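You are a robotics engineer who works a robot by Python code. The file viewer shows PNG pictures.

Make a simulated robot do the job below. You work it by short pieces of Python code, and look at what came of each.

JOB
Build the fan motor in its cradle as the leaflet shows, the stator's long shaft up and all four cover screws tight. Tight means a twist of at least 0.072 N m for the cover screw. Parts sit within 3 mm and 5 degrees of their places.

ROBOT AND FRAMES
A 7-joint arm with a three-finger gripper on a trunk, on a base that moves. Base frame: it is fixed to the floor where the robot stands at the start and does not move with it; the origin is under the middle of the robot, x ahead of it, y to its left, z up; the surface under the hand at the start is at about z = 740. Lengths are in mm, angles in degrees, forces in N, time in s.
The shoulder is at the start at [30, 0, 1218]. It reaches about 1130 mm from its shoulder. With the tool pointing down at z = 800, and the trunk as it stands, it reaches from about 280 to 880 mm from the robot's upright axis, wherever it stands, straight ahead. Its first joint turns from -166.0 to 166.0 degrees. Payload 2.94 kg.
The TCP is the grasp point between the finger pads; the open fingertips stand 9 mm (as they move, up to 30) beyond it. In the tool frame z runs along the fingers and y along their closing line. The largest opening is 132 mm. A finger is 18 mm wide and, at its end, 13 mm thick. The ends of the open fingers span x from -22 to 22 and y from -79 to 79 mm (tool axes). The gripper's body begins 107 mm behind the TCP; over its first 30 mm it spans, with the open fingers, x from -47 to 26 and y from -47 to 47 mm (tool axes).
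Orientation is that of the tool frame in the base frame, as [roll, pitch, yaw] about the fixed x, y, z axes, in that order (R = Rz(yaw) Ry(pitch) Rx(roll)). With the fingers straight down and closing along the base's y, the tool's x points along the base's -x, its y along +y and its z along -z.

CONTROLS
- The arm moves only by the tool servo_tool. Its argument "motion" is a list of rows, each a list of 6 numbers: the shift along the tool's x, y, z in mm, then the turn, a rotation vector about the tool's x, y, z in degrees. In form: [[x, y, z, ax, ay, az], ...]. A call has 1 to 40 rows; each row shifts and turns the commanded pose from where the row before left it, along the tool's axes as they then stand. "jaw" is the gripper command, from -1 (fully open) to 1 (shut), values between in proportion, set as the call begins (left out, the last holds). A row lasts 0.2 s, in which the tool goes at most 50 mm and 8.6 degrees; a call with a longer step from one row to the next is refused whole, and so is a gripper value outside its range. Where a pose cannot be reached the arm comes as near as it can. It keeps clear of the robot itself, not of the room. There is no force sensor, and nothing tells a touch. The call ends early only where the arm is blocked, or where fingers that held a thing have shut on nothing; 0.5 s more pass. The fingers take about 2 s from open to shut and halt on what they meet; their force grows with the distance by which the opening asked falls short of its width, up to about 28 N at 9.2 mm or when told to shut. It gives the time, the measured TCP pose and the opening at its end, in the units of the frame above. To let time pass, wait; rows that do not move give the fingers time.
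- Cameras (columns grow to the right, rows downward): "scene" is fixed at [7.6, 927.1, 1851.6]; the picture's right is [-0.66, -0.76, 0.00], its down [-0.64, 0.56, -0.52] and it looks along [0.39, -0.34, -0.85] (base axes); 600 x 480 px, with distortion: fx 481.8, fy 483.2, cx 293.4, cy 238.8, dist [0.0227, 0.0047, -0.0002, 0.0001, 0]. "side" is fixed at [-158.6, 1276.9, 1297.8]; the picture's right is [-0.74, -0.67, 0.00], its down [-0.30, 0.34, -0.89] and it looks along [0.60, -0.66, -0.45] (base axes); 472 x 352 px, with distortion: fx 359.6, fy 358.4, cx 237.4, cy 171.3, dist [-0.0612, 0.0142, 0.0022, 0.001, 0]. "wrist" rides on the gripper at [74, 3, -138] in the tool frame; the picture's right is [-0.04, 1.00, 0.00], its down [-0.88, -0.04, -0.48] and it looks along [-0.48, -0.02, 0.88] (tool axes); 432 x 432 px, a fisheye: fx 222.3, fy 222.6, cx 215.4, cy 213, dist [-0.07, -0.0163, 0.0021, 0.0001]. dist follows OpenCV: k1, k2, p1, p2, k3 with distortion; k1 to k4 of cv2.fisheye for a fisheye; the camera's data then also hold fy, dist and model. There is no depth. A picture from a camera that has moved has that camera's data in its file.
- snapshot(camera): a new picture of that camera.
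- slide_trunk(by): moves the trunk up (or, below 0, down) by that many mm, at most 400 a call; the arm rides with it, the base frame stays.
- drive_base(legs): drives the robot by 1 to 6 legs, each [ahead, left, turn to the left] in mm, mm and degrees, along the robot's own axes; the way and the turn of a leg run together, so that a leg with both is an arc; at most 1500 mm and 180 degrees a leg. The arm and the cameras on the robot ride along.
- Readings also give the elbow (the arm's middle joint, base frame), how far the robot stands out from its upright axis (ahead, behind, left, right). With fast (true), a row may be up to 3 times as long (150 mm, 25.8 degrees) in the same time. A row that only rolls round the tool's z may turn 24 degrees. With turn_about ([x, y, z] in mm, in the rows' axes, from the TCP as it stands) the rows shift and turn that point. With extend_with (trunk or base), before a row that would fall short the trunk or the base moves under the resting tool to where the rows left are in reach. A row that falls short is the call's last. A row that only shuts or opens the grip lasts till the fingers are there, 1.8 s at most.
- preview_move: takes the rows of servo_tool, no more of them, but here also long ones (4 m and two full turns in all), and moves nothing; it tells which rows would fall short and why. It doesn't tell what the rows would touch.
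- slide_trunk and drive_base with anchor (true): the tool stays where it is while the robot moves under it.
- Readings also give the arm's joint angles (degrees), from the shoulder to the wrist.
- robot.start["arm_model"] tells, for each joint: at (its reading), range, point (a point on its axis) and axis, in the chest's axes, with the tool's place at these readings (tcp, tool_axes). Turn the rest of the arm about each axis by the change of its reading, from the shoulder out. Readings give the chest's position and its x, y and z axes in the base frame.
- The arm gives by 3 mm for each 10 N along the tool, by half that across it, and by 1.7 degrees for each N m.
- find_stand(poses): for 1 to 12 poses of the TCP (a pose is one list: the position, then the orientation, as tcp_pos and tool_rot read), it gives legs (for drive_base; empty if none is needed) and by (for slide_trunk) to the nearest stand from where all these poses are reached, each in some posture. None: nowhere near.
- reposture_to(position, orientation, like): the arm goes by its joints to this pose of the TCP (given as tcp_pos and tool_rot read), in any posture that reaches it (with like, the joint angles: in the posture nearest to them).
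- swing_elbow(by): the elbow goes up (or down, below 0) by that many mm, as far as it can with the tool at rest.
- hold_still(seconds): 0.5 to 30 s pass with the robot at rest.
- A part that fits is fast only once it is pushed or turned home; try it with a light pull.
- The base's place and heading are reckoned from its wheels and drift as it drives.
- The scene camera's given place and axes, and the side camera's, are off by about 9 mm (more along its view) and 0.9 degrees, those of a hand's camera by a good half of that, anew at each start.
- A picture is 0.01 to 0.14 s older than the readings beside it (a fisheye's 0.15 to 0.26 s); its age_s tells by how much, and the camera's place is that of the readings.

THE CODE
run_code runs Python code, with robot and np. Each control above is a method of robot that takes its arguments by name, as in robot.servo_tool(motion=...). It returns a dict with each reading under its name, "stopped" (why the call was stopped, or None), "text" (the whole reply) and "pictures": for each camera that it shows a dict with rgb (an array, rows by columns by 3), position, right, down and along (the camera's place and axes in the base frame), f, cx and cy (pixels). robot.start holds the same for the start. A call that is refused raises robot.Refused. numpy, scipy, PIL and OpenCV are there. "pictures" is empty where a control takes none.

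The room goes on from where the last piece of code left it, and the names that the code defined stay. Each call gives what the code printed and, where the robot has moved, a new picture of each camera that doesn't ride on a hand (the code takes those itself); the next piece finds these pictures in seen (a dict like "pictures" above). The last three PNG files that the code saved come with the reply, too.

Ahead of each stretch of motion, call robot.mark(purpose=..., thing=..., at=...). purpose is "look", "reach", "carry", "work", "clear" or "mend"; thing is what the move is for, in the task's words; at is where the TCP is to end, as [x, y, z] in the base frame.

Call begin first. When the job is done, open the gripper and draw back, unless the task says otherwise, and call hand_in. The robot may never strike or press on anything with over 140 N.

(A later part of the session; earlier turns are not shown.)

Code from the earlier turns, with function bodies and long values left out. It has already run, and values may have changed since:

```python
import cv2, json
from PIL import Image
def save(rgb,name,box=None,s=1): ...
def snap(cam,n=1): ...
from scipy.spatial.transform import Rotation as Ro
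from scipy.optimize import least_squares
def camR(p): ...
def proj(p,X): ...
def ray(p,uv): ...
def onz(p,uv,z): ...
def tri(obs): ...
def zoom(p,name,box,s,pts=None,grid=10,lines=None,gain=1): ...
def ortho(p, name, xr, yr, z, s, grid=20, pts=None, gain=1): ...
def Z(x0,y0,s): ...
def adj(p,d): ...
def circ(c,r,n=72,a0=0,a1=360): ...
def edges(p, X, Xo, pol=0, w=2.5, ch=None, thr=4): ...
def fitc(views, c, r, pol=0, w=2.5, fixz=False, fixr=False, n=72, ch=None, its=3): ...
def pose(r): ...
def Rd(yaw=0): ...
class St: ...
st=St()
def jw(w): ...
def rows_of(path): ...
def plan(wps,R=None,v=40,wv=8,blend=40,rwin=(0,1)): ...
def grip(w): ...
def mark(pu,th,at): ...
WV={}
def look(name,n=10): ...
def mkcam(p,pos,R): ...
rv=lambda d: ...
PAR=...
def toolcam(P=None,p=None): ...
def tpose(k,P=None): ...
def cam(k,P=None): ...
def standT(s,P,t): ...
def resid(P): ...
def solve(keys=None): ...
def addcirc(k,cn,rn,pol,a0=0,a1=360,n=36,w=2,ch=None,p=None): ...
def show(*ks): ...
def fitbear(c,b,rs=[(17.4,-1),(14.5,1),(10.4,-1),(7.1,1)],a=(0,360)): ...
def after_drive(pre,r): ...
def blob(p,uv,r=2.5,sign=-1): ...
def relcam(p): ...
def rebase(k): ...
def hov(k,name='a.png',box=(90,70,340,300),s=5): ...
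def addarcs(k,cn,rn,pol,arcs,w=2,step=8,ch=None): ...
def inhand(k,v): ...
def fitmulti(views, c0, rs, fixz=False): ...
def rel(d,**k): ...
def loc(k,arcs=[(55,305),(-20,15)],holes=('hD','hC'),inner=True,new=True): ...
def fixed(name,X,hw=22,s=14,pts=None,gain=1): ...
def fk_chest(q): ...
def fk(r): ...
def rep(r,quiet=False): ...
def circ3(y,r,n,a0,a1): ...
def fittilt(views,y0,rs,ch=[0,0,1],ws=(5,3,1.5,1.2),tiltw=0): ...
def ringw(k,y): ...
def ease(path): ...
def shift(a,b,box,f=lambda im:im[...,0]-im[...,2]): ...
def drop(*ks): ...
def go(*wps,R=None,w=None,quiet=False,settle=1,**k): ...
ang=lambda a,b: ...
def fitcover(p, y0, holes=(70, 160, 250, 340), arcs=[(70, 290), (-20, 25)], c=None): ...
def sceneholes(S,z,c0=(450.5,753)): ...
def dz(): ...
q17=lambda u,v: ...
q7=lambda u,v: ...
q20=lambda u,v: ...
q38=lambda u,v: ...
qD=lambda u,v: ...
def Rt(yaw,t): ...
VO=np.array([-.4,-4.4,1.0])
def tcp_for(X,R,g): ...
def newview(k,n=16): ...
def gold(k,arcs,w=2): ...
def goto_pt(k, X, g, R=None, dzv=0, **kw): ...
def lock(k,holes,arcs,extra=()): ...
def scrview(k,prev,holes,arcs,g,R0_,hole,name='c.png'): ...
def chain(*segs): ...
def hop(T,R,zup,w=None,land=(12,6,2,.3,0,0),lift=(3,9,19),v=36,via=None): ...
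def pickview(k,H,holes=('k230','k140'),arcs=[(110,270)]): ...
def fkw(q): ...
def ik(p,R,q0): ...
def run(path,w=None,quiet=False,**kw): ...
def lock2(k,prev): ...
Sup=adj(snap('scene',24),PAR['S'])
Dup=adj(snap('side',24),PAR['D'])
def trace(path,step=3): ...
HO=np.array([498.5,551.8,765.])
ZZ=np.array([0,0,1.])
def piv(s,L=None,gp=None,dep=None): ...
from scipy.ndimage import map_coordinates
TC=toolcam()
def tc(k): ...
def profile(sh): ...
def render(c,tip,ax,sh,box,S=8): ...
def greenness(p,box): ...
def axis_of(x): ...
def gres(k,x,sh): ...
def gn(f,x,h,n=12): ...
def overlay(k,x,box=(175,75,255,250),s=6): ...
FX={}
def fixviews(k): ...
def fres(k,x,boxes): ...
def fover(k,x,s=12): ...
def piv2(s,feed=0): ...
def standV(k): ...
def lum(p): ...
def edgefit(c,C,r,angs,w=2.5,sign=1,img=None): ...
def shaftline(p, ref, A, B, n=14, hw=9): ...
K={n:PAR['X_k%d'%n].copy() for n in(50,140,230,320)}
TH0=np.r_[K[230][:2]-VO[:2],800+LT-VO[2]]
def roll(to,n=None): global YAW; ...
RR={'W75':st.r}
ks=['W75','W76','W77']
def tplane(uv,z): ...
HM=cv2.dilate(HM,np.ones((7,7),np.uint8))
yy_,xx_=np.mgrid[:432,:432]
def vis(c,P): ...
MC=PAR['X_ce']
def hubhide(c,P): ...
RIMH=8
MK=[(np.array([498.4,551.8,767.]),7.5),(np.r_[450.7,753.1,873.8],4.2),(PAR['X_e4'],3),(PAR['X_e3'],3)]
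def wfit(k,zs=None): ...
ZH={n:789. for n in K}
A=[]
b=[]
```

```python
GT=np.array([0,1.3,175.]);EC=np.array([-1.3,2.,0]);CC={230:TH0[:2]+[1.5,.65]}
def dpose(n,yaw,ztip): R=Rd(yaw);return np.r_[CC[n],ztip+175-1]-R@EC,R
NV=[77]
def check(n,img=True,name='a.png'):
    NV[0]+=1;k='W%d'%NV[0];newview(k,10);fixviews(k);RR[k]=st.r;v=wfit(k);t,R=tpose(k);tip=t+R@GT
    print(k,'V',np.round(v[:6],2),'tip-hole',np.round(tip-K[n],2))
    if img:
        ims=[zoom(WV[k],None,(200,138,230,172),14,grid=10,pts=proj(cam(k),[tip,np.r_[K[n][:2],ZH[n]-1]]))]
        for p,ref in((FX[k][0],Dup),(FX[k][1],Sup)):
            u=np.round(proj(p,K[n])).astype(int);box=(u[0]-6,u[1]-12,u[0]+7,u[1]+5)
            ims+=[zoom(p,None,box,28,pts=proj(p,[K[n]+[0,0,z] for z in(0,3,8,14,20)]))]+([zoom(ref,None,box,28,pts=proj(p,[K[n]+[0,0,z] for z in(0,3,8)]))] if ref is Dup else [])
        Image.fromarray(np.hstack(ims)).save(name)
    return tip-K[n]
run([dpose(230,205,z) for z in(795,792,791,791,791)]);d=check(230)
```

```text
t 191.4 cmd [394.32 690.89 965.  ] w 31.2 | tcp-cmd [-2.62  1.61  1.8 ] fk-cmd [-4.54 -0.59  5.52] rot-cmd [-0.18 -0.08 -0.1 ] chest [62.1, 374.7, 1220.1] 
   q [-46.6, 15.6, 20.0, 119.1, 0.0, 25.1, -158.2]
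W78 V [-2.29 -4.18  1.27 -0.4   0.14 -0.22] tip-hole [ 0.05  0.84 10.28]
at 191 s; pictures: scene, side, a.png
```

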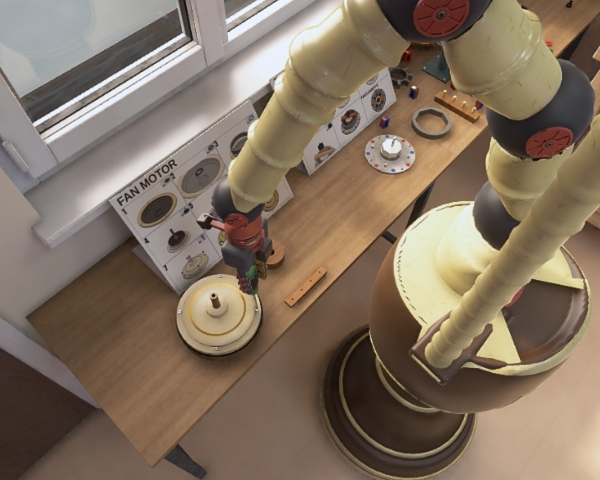

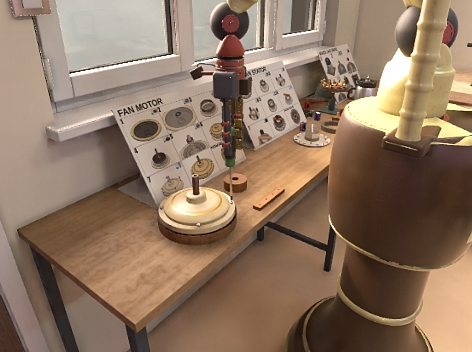

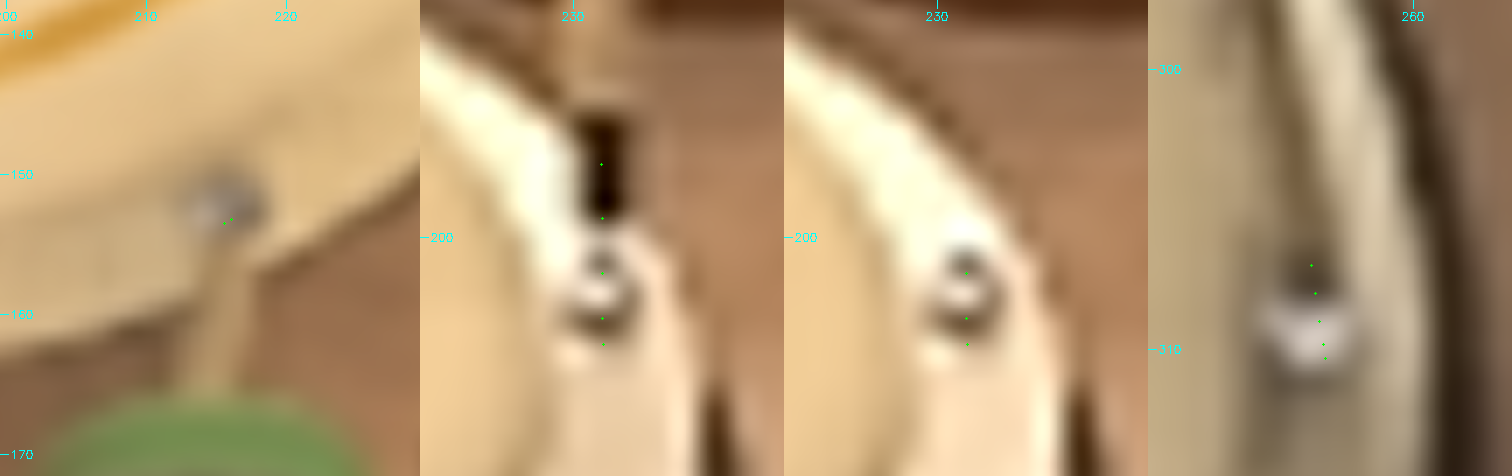

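```python
GT[2]=173.
def dpose(n,yaw,h): R=Rd(yaw);return np.r_[CC[n],781+h+173-1.2]-R@EC,R   # h: tip above the flange
print(st.cp[2]-dpose(230,205,0)[0][2]);CC[230]+=[0.1,-.3]
run([dpose(230,205,h) for h in(10,7,5,3.5,3,3,3)]);d=check(230)
```

```text
12.200000000000045
t 192.9 cmd [394.42 690.59 955.8 ] w 31.2 | tcp-cmd [-1.32  3.31  5.6 ] fk-cmd [-1.65 -0.3  10.07] rot-cmd [-0.35  0.28 -0.1 ] chest [63.0, 373.6, 1220.7] 
   q [-46.5, 16.5, 20.2, 118.4, 0.0, 25.1, -158.3]
W79 V [-2.13 -3.67  5.18 -0.63  0.17 -0.16] tip-hole [0.24 0.35 7.  ]
at 193 s; pictures: scene, side, a.png
```

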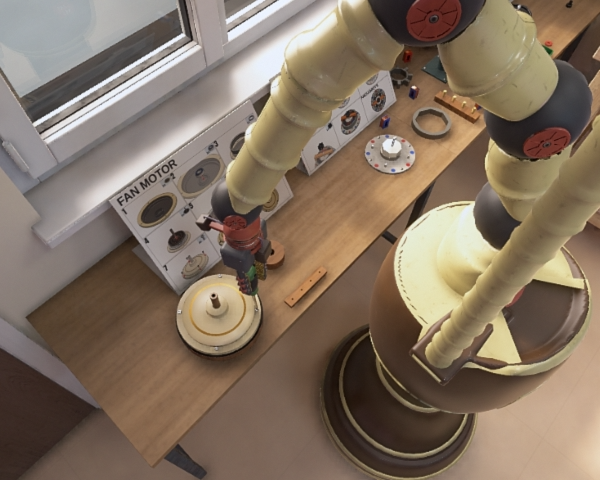

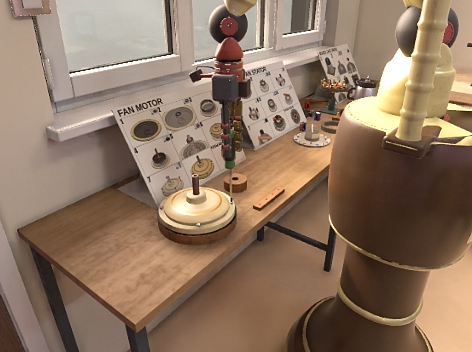

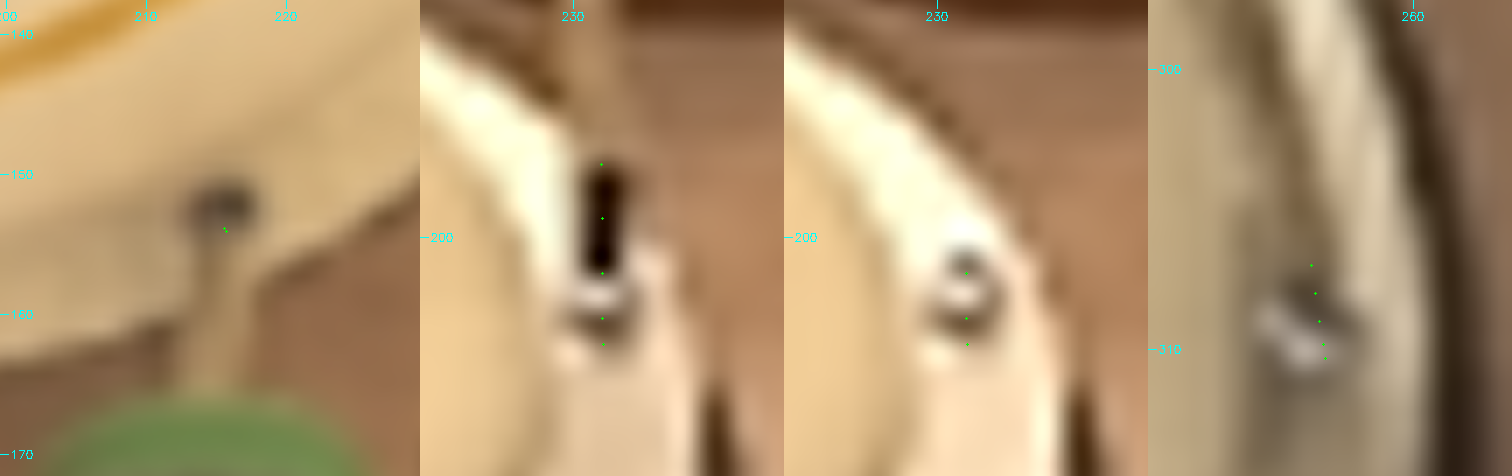

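```python
def arc(n,y0,y1,h0,h1,step=22.6):
    m=int(np.ceil(abs(y1-y0)/step));return [dpose(n,y0+(y1-y0)*f,h0+(h1-h0)*f) for f in np.linspace(0,1,m+1)[1:]]
try:
    p=arc(230,205,115,3,3.3,15);run(p+[p[-1]]*2);YAW=115;d=check(230)
except robot.Refused as e: print('refused',e)
```

```text
t 194.6 cmd [396.45 687.9  956.1 ] w 31.2 | tcp-cmd [-3.25  1.9   4.4 ] fk-cmd [-2.23 -1.11  8.61] rot-cmd [-0.27  0.1   0.3 ] chest [62.9, 373.4, 1220.6] 
   q [-46.1, 15.6, 21.7, 117.9, -0.2, 24.8, -69.0]
W80 V [-1.73 -3.93  3.43 -0.23  0.29  1.57] tip-hole [ 0.6  -0.79  5.55]
at 195 s; pictures: scene, side, a.png
```

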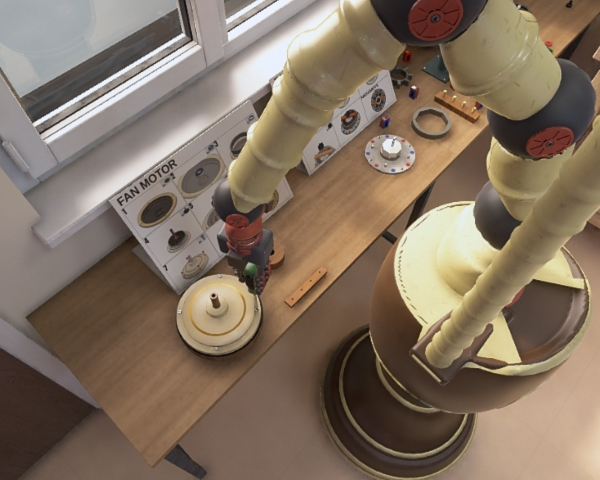

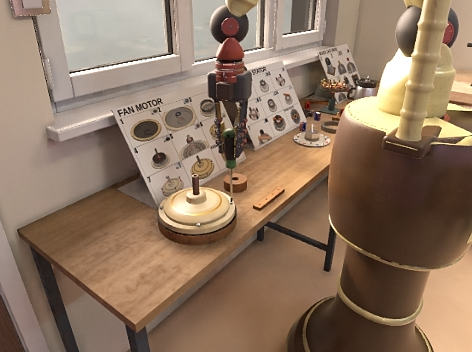

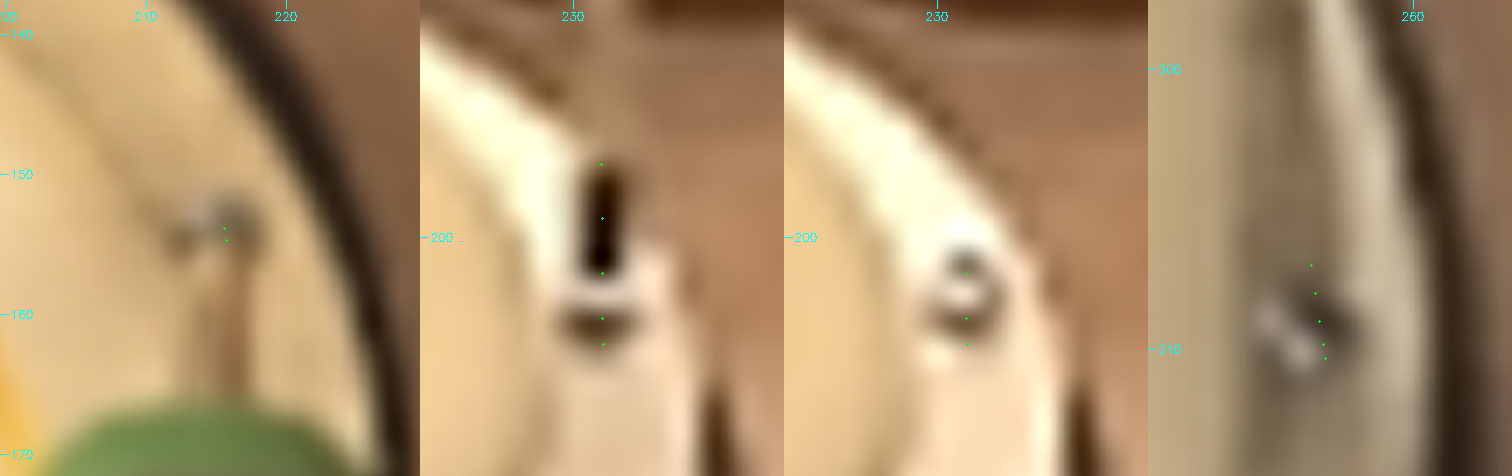

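```python
LOG=[]
def log(n):
    r=st.r;LOG.append((n,YAW,r['tcp_pos'][2],fk(r)[0][2],r['joint angles'][6]));print('   tip h by readings %.2f %.2f'%(r['tcp_pos'][2]-954.4,fk(r)[0][2]-958.8))
p=arc(230,115,-110,3.3,2.2);run(p+[p[-1]]*2);YAW=-110;d=check(230);log(230)
```

```text
t 197.1 cmd [392.65 690.13 955.  ] w 31.2 | tcp-cmd [-1.05  1.57  5.1 ] fk-cmd [-2.17 -0.44  9.38] rot-cmd [-0.19  0.07  0.2 ] chest [63.1, 373.7, 1220.7] 
   q [-46.7, 13.8, 24.7, 116.3, -0.1, 25.1, 156.6]
W81 V [-1.27 -4.2   4.69 -0.49  0.15  1.98] tip-hole [0.1  0.58 5.7 ]
   tip h by readings 5.70 5.58
at 197 s; pictures: scene, side, a.png
```

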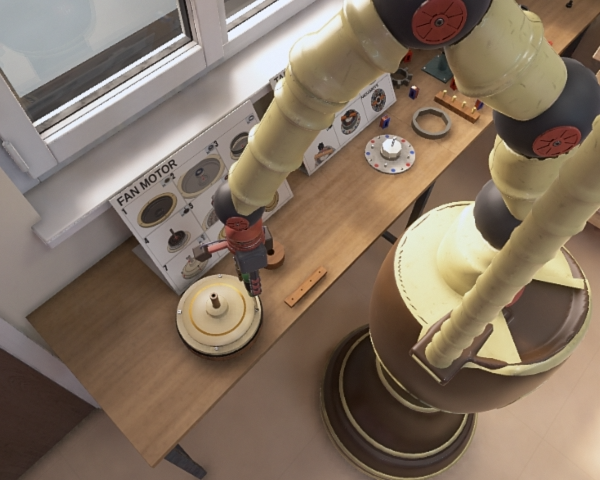

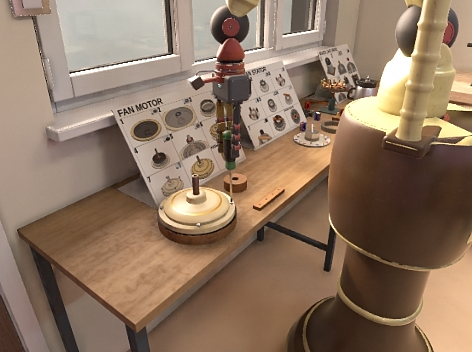

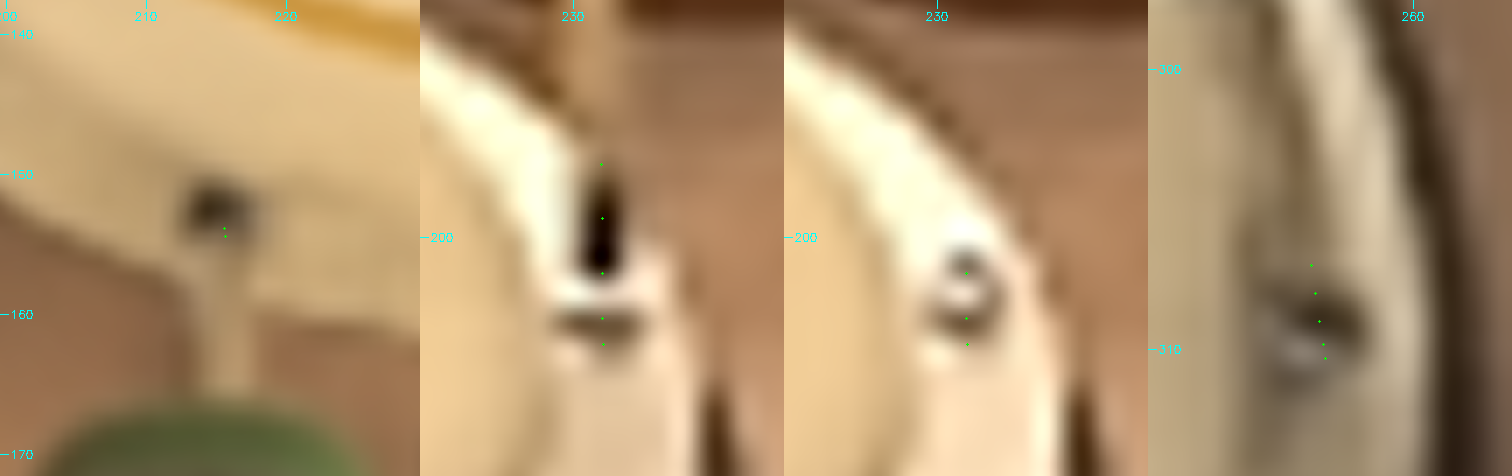

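```python
p=[dpose(230,-110,6),dpose(230,-110,11)]+arc(230,-110,205,12,12,23.9);run(p+[p[-1]]);YAW=205;d=check(230);log(230)
run([dpose(230,205,h) for h in(8,4.5,2.5,2.5)]);d=check(230,name='b.png');log(230)
```

```text
t 200.8 cmd [394.42 690.59 964.8 ] w 31.2 | tcp-cmd [-1.72  1.81  1.5 ] fk-cmd [-2.67 -0.78  6.39] rot-cmd [-0.27  0.1   0.  ] chest [62.7, 374.2, 1223.2] 
   q [-46.5, 11.6, 27.5, 114.5, -0.1, 26.2, -158.4]
W82 V [-2.12 -4.3   1.68 -0.51  0.15 -1.86] tip-hole [ 0.25  0.09 12.5 ]
   tip h by readings 11.90 12.39
t 201.7 cmd [394.42 690.59 955.3 ] w 31.2 | tcp-cmd [-0.92  2.81  5.7 ] fk-cmd [-4.6  -1.    9.44] rot-cmd [-0.04  0.09 -0.1 ] chest [60.3, 374.0, 1223.3] 
   q [-46.4, 12.3, 27.9, 114.2, 0.1, 25.5, -158.5]
W83 V [-1.9  -3.95  4.9  -0.51  0.19 -0.15] tip-hole [0.42 0.43 6.22]
   tip h by readings 6.60 5.94
at 202 s; pictures: scene, side, a.png, b.png
```

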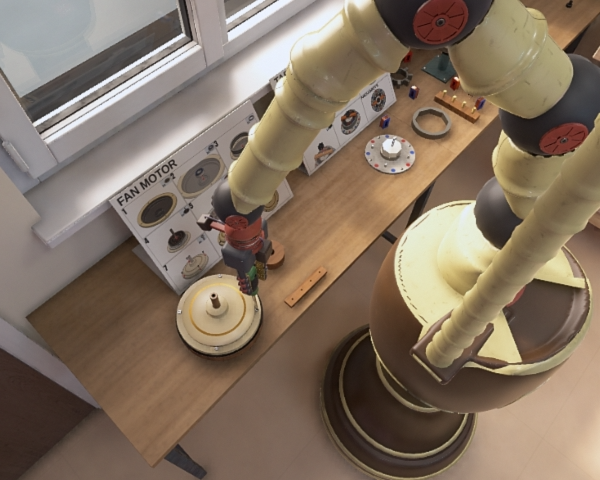

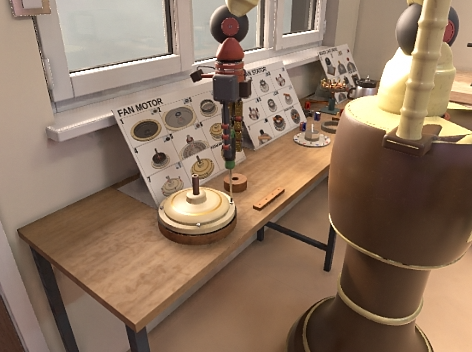

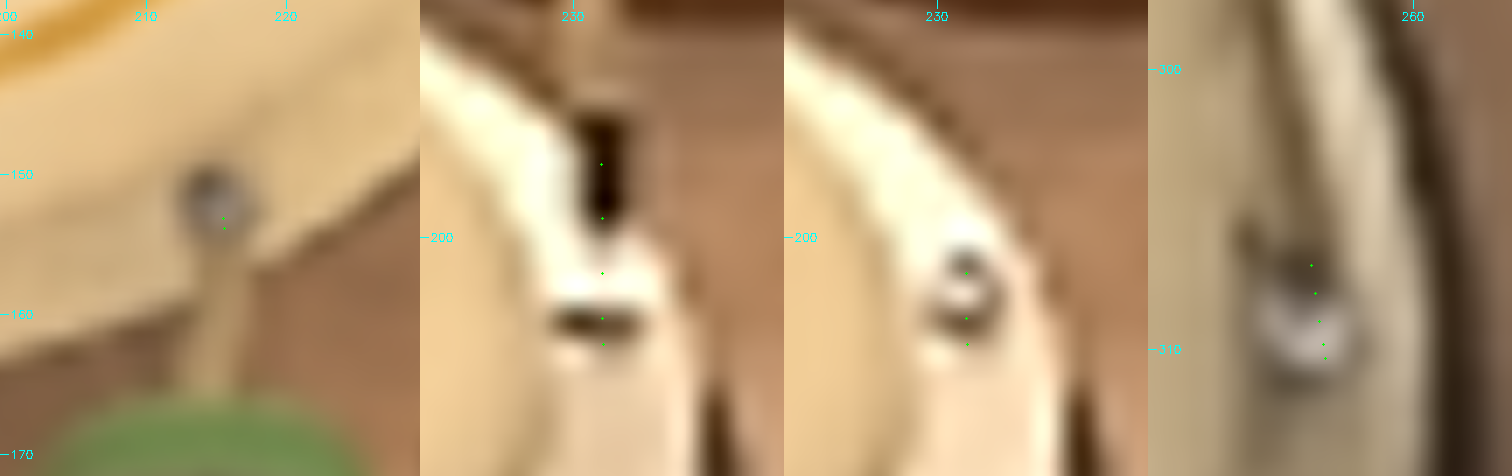

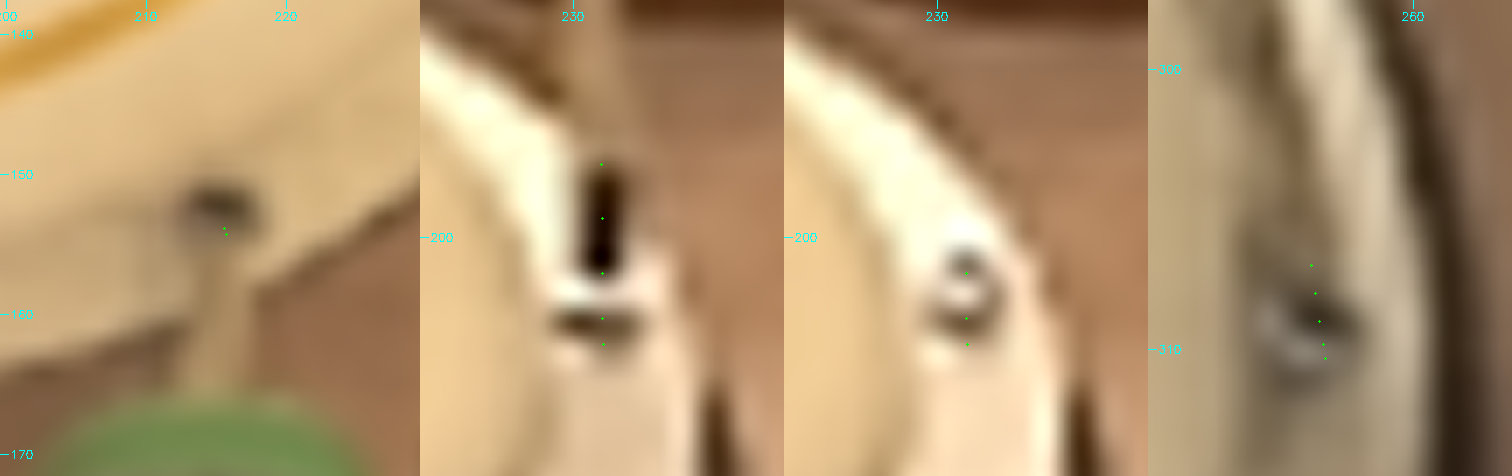

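```python
def drive(n,y1,h0,h1,img=True,name='a.png'):
    global YAW
    p=arc(n,YAW,y1,h0,h1);run(p+[p[-1]]*2);YAW=y1;d=check(n,img,name);log(n);return d
def rewind(n,y0,hc,hp):
    # hc: height at which the tip bears; hp: pressed aim
    global YAW
    up=hc+4;a=arc(n,YAW,y0,up,up,23.9)
    run([dpose(n,YAW,hc+.5),dpose(n,YAW,up)]+a+[dpose(n,y0,hc+1.5),dpose(n,y0,hp+1),dpose(n,y0,hp)],quiet=True);YAW=y0
d=drive(230,-110,2.5,1.8)
rewind(230,205,d[2],d[2]-3.2);d2=check(230,False);log(230)
d=drive(230,-110,d[2]-3.2,d[2]-4,name='b.png')
```

```text
t 205.0 cmd [392.65 690.13 954.6 ] w 31.2 | tcp-cmd [-1.35  2.77  5.3 ] fk-cmd [-5.47 -1.07  8.54] rot-cmd [-0.06  0.13  0.3 ] chest [60.7, 374.2, 1223.2] 
   q [-46.6, 10.6, 30.7, 112.9, 0.2, 25.7, 156.3]
W84 V [-1.27 -4.39  4.15 -0.44  0.15  1.74] tip-hole [0.11 0.51 4.75]
   tip h by readings 5.50 4.34
W85 V [-2.08 -3.78  5.23 -0.59  0.12 -0.08] tip-hole [0.42 0.37 5.61]
   tip h by readings 5.50 5.61
t 212.4 cmd [392.65 690.13 953.55] w 31.2 | tcp-cmd [-0.45  3.17  6.85] fk-cmd [-4.26 -0.79  8.89] rot-cmd [-0.21  0.29  0.3 ] chest [60.4, 374.0, 1223.2] 
   q [-46.5, 8.9, 34.0, 110.5, 0.2, 26.7, 156.1]
W86 V [-1.01 -3.91  4.64 -0.53  0.19  0.47] tip-hole [0.21 0.71 4.2 ]
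   tip h by readings 6.00 3.64
at 212 s; pictures: scene, side, a.png, b.png
```

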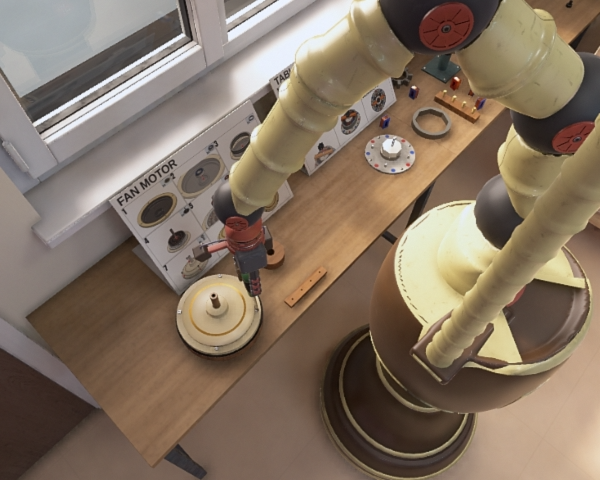

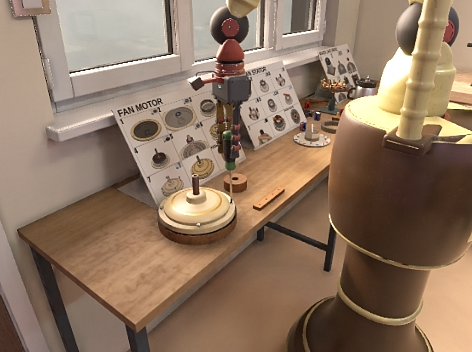

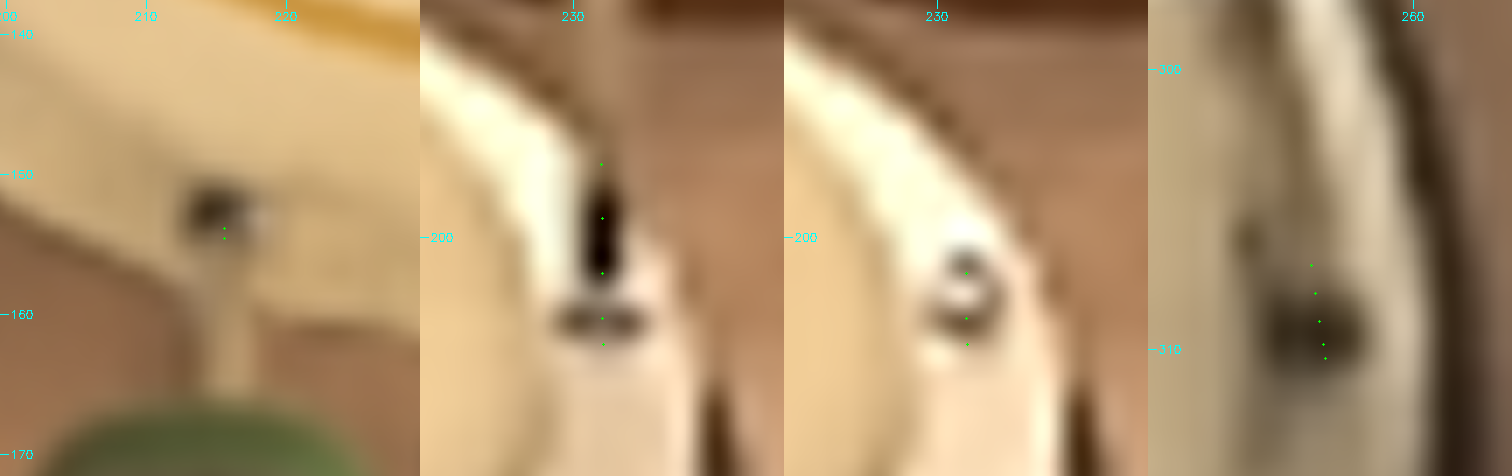

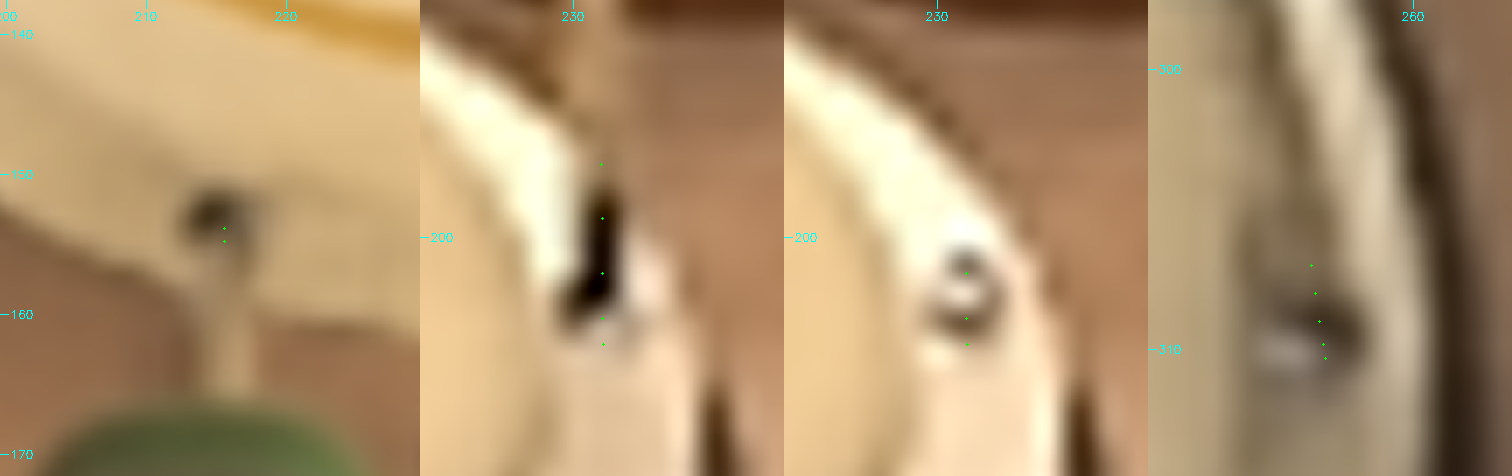

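```python
def collar_z(k,n,ref=None):
    # height of the green collar's centroid in the side picture, on the screw's axis
    p=FX[k][0];X=np.r_[K[n][:2],781+4+114];u=np.round(proj(p,X)).astype(int);box=(u[0]-9,u[1]-10,u[0]+10,u[1]+12)
    a=p['rgb'][box[1]:box[3],box[0]:box[2]].astype(float);g=np.clip((a[...,1]-a[...,0])/(a[...,1]+a[...,0])+.03,0,.12)
    ys,xs=np.mgrid[box[1]:box[3],box[0]:box[2]];uv=np.array([(g*xs).sum(),(g*ys).sum()])/g.sum()
    J=np.c_[proj(p,X+p['right'])-proj(p,X),proj(p,X+ZZ)-proj(p,X)];return np.linalg.solve(J,uv-proj(p,X))
for i in range(78,NV[0]+1):
    k='W%d'%i;t,R=tpose(k);print(k,round(Ro.from_matrix(WV[k]['cR']).as_euler('xyz',degrees=True)[2]+180),'h',round((t+R@GT)[2]-781,2),'collar',collar_z(k,230),'hole',blob(WV[k],[209,198.3],6.5))
Image.fromarray(np.hstack([zoom(WV[k],None,(180,160,240,250),6) for k in('W77','W81','W84','W86')])).save('a.png')
```

```text
W78 205 h 12.28 collar [-2.37  5.38] hole [212.26 197.43]
W79 205 h 7.0 collar [-3.47  0.02] hole [211.78 197.38]
W80 115 h 5.55 collar [-0.36  0.82] hole [208.49 197.33]
W81 250 h 5.7 collar [-1.58 -2.7 ] hole [211.29 197.23]
W82 205 h 12.5 collar [-2.65  5.37] hole [211.31 196.87]
W83 205 h 6.22 collar [-2.94 -0.35] hole [211.57 197.26]
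W84 250 h 4.75 collar [-1.25 -3.18] hole [211.25 197.21]
W85 205 h 5.61 collar [-3.06 -1.22] hole [211.33 197.07]
W86 250 h 4.2 collar [-1.99 -3.98] hole [211.32 197.27]
at 212 s; pictures: a.png
```

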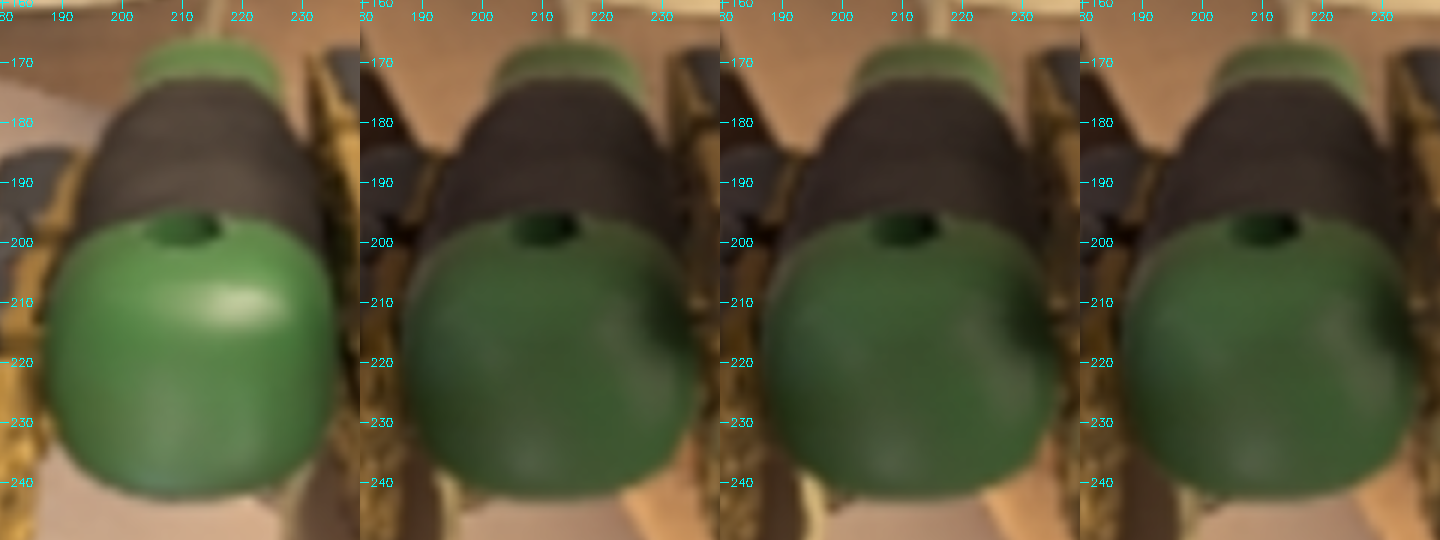

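```python
rewind(230,160,4.2,1.0);d2=check(230,False);log(230)
d=drive(230,-110,1.0,.3);print(collar_z('W%d'%NV[0],230))
```

```text
W87 V [-2.3  -4.76  4.18 -0.07  0.17  0.11] tip-hole [0.64 0.   3.98]
   tip h by readings 4.50 4.06
t 218.9 cmd [392.65 690.13 953.1 ] w 31.2 | tcp-cmd [-0.35  1.47  5.2 ] fk-cmd [-4.85 -1.82  8.12] rot-cmd [0.16 0.15 0.  ] chest [60.0, 373.7, 1223.2] 
   q [-46.4, 7.6, 36.2, 109.4, 0.4, 26.7, 156.2]
W88 V [-0.86 -4.42  4.6  -0.44  0.29  2.45] tip-hole [0.1  0.49 3.7 ]
   tip h by readings 3.90 2.42
[-1.52 -4.43]
at 219 s; pictures: scene, side, a.png
```

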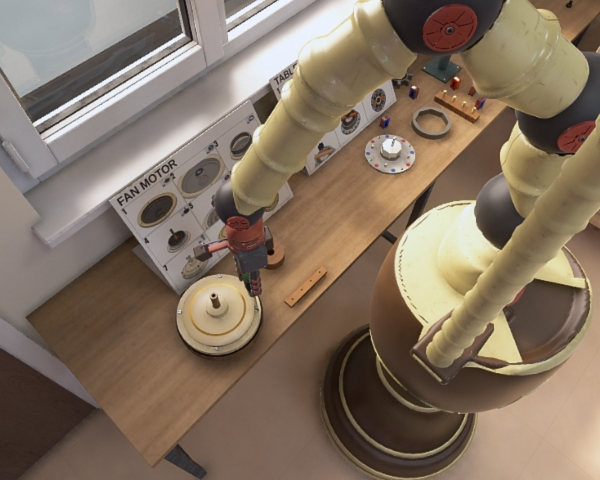

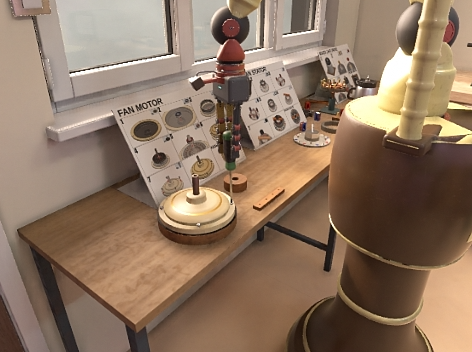

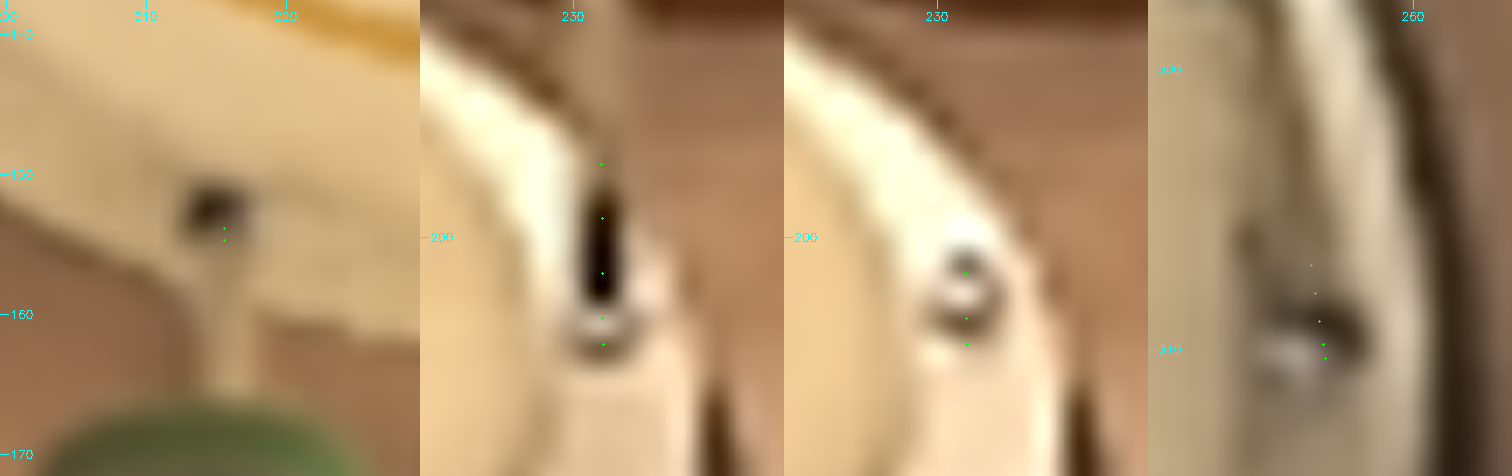

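```python
def holepos(k):
    a=WV[k]['rgb'].astype(float);g=a[...,1]
    th=np.radians(np.arange(-70,71,1.));P=np.c_[.6+15.5*np.cos(th),-.5+15.5*np.sin(th),0*th-17.5];uv=proj(TC,P)+HOFF
    v=map_coordinates(g,uv.T[::-1],order=3);b=map_coordinates(g,(uv+[0,6]).T[::-1],order=1);r=np.clip(1-v/b-.12,0,.2)
    s=np.convolve(r,np.ones(26),'same');i=s.argmax();w=r[max(i-20,0):i+21];return float((np.degrees(th)[max(i-20,0):i+21]*w).sum()/max(w.sum(),1e-6))
HOFF=np.array([0,199.0-proj(TC,[16.1,-.5,-17.5])[1]]);print(HOFF,[round(holepos('W%d'%i),1) for i in range(77,89)])
def lag(): return float(Ro.from_matrix(pose(st.r)[1]@st.cR.T).as_rotvec(degrees=True)[2]),float(Ro.from_matrix(fk(st.r)[1]@st.cR.T).as_rotvec(degrees=True)[2])
print([round(float(Ro.from_matrix(fk(RR[k])[1]@WV[k]['cR'].T).as_rotvec(degrees=True)[2]),2) for k in RR])
def quarters(n,hc,ys,pre=3.3):
    global YAW
    h0=holepos('W%d'%NV[0])
    for y in ys:
        p=arc(n,YAW,y,hc-pre,hc-pre-.2);run(p+[p[-1]],quiet=True);YAW=y;d=check(n);hp=holepos('W%d'%NV[0]);lg=lag()
        print('   yaw',y,'hole',round(hp,1),'lag',np.round(lg,2),'w',st.r['gripper_width'])
        if abs(hp-h0)>6 or lg[0]>.7 or d[2]>hc+.6 or np.hypot(*d[:2])>2: print('   CHANGE');return d,True
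        hc=hc-.18
    return d,False
rewind(230,160,3.7,.4);d,ch=quarters(230,3.7,(70,-20,-110))
```

```text
[ 0.   -2.36] [2.8, 2.5, 2.1, -0.4, 2.0, 2.6, 2.3, 1.8, 2.2, 1.6, -0.4, 1.7]
[0.24, -0.05, -0.08, -0.08, -0.08, 0.4, 0.31, 0.11, -0.07, 0.24, 0.08, 0.34, 0.12, -0.04]
W89 V [-3.98 -6.12 -0.41  0.25 -0.07  1.27] tip-hole [-1.59 -2.09 -1.41]
   yaw 70 hole -3.8 lag [0.3  0.33] w 31.2
   CHANGE
at 224 s; pictures: scene, side, a.png
```

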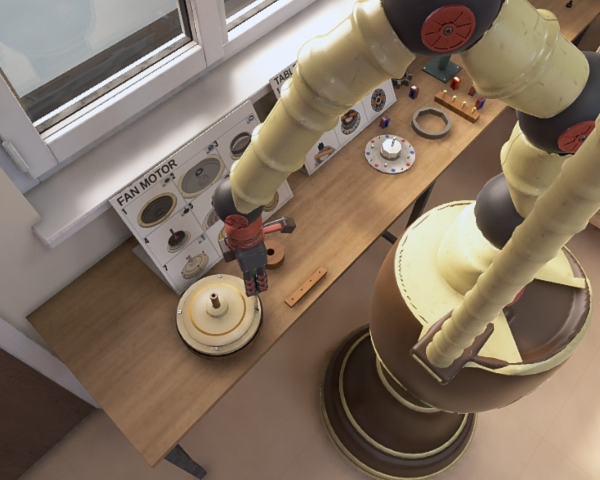

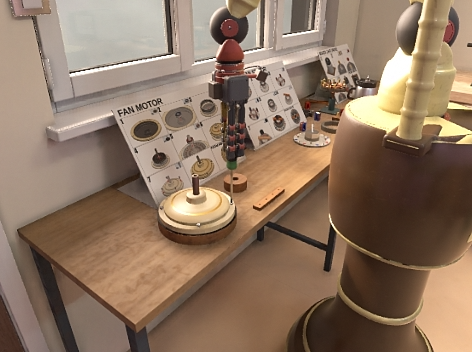

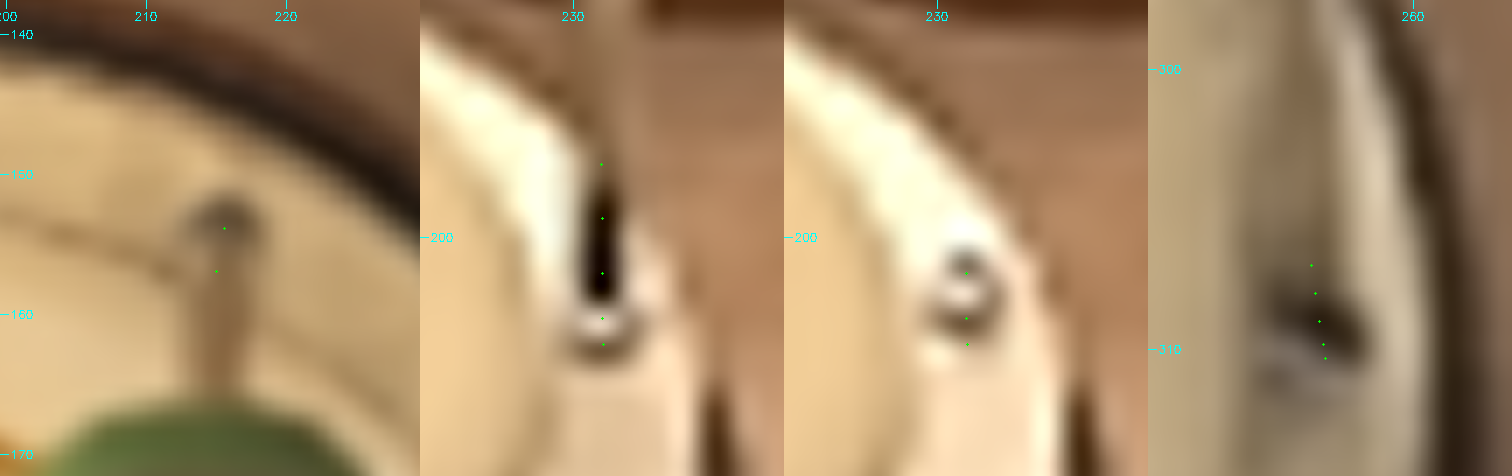

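```python
def heads(n,keys,name,cam_=0,s=20):
    ims=[]
    for k in keys:
        p=(Dup,Sup)[cam_] if k=='up' else FX[k][cam_];u=np.round(proj(p,K[n])).astype(int);im=zoom(p,None,(u[0]-4,u[1]-10,u[0]+5,u[1]+4),s,grid=0);cv2.putText(im,k,(3,14),0,.5,(0,255,0),1);ims.append(im)
    Image.fromarray(np.hstack(ims)).save(name)
heads(230,['up','W79','W80','W81','W84','W86','W87','W88','W89'],'a.png')
Image.fromarray(np.hstack([zoom(WV[k],None,(180,140,240,250),6,gain=1.3) for k in('W75','W80','W89')])).save('b.png');print(holepos('W75'))
```

```text
0.1267101162817472
at 224 s; pictures: a.png, b.png
```

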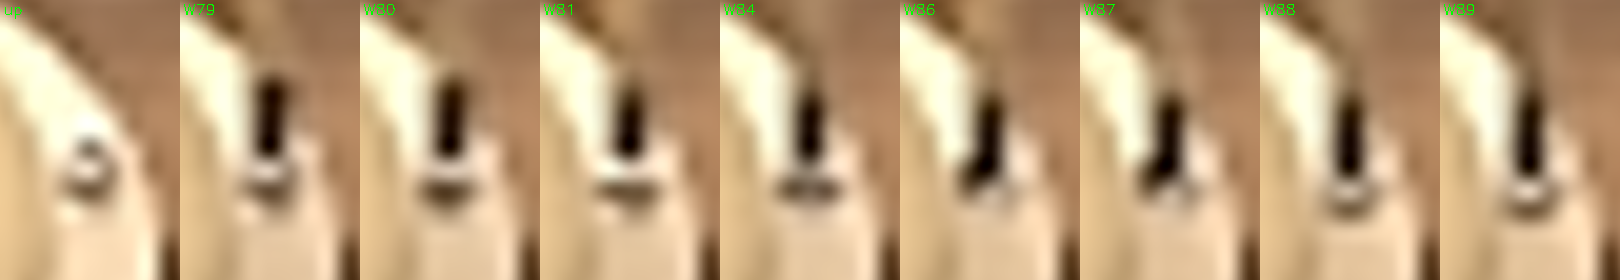

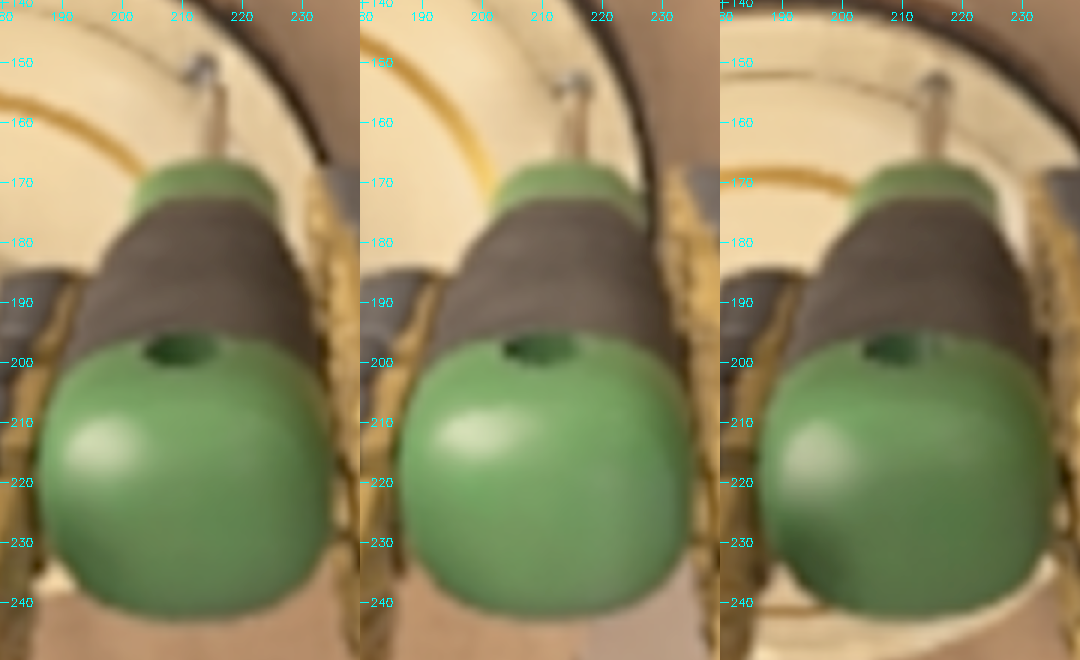

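```python
def quarters(n,hc,ys,pre=3.3,h0=0):
    global YAW
    for y in ys:
        p=arc(n,YAW,y,hc-pre,hc-pre-.2);run(p+[p[-1]],quiet=True);YAW=y;d=check(n);hp=holepos('W%d'%NV[0]);lg=lag()
        print('   yaw',y,'hole',round(hp,1),'lag',np.round(lg,2),'w',st.r['gripper_width'],'dz',round(dz(),1),round(fk(st.r)[0][2]-st.cp[2],1))
        if abs(hp-h0)>8 or lg[0]+lg[1]>1.2: print('   CHANGE');return d,True
        hc=hc-.2
    return d,False
d,ch=quarters(230,3.5,(-20,-110))
if not ch:
    rewind(230,160,d[2],d[2]-3.3);d,ch=quarters(230,d[2],(70,-20,-110))
heads(230,['W%d'%i for i in range(88,NV[0]+1)],'b.png')
```

```text
W90 V [-0.45 -4.26  3.7  -0.03 -0.02  0.87] tip-hole [0.14 0.19 2.5 ]
   yaw -20 hole 1.1 lag [0.1  0.07] w 31.2 dz 6.0 8.3
W91 V [-1.   -3.97  4.5  -0.56  0.12  0.  ] tip-hole [0.44 0.54 3.11]
   yaw -110 hole 2.8 lag [0.   0.15] w 31.2 dz 5.2 8.3
W92 V [-2.17 -3.77  4.25 -0.07  0.13  1.31] tip-hole [-0.34 -0.73  2.66]
   yaw 70 hole -0.2 lag [0.1  0.05] w 31.2 dz 5.4 8.5
W93 V [-4.81 -0.66  1.62  0.36 -0.    1.45] tip-hole [-4.3   4.98 -0.16]
   yaw -20 hole 1.0 lag [0.4  0.28] w 31.2 dz 4.3 8.7
W94 V [-0.05 -3.77  4.33 -0.42  0.17  0.52] tip-hole [1.22 1.19 2.34]
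   yaw -110 hole 3.6 lag [0.3  0.23] w 31.2 dz 4.9 8.1
at 234 s; pictures: scene, side, a.png, b.png
```

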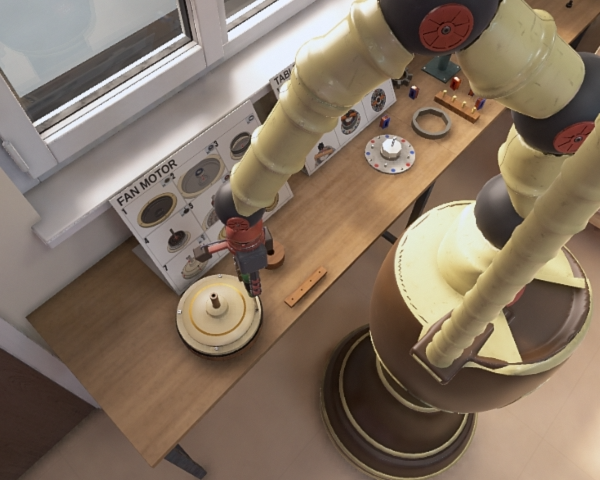

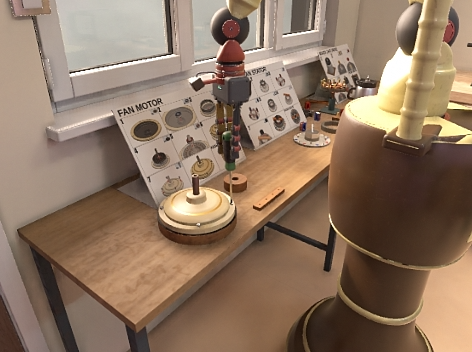

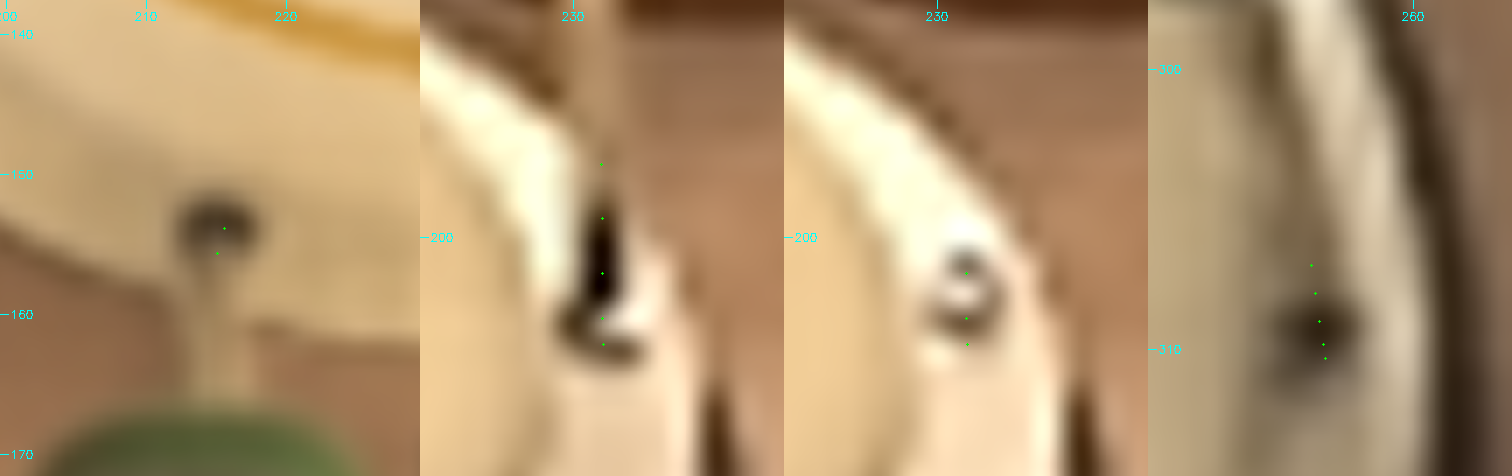

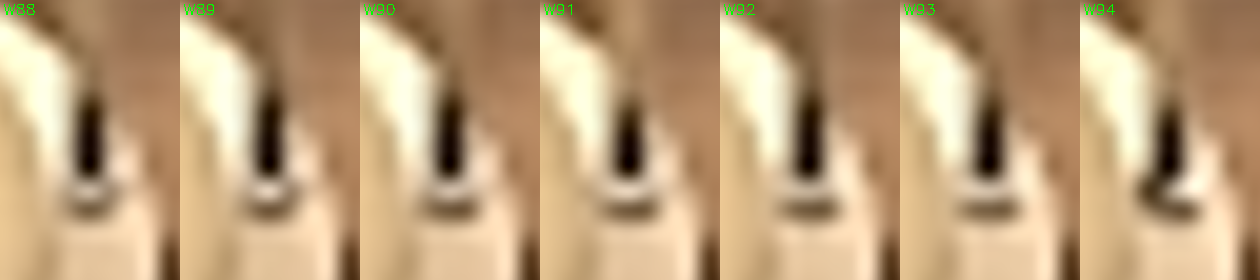

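```python
Image.fromarray(np.hstack([zoom(WV[k],None,(175,140,250,250),7,gain=1.8) for k in('W88','W91','W94')])).save('a.png')
dd=(WV['W94']['rgb'].astype(float)-WV['W91']['rgb'])*4+128
zoom(np.clip(dd,0,255).astype(np.uint8),'b.png',(130,130,300,300),5)
for k in('W81','W84','W86','W88','W91','W94'): print(k,collar_z(k,230))
```

```text
W81 [-1.58 -2.7 ]
W84 [-1.25 -3.18]
W86 [-1.99 -3.98]
W88 [-1.52 -4.43]
W91 [-1.89 -4.89]
W94 [-2.04 -5.6 ]
at 234 s; pictures: a.png, b.png
```

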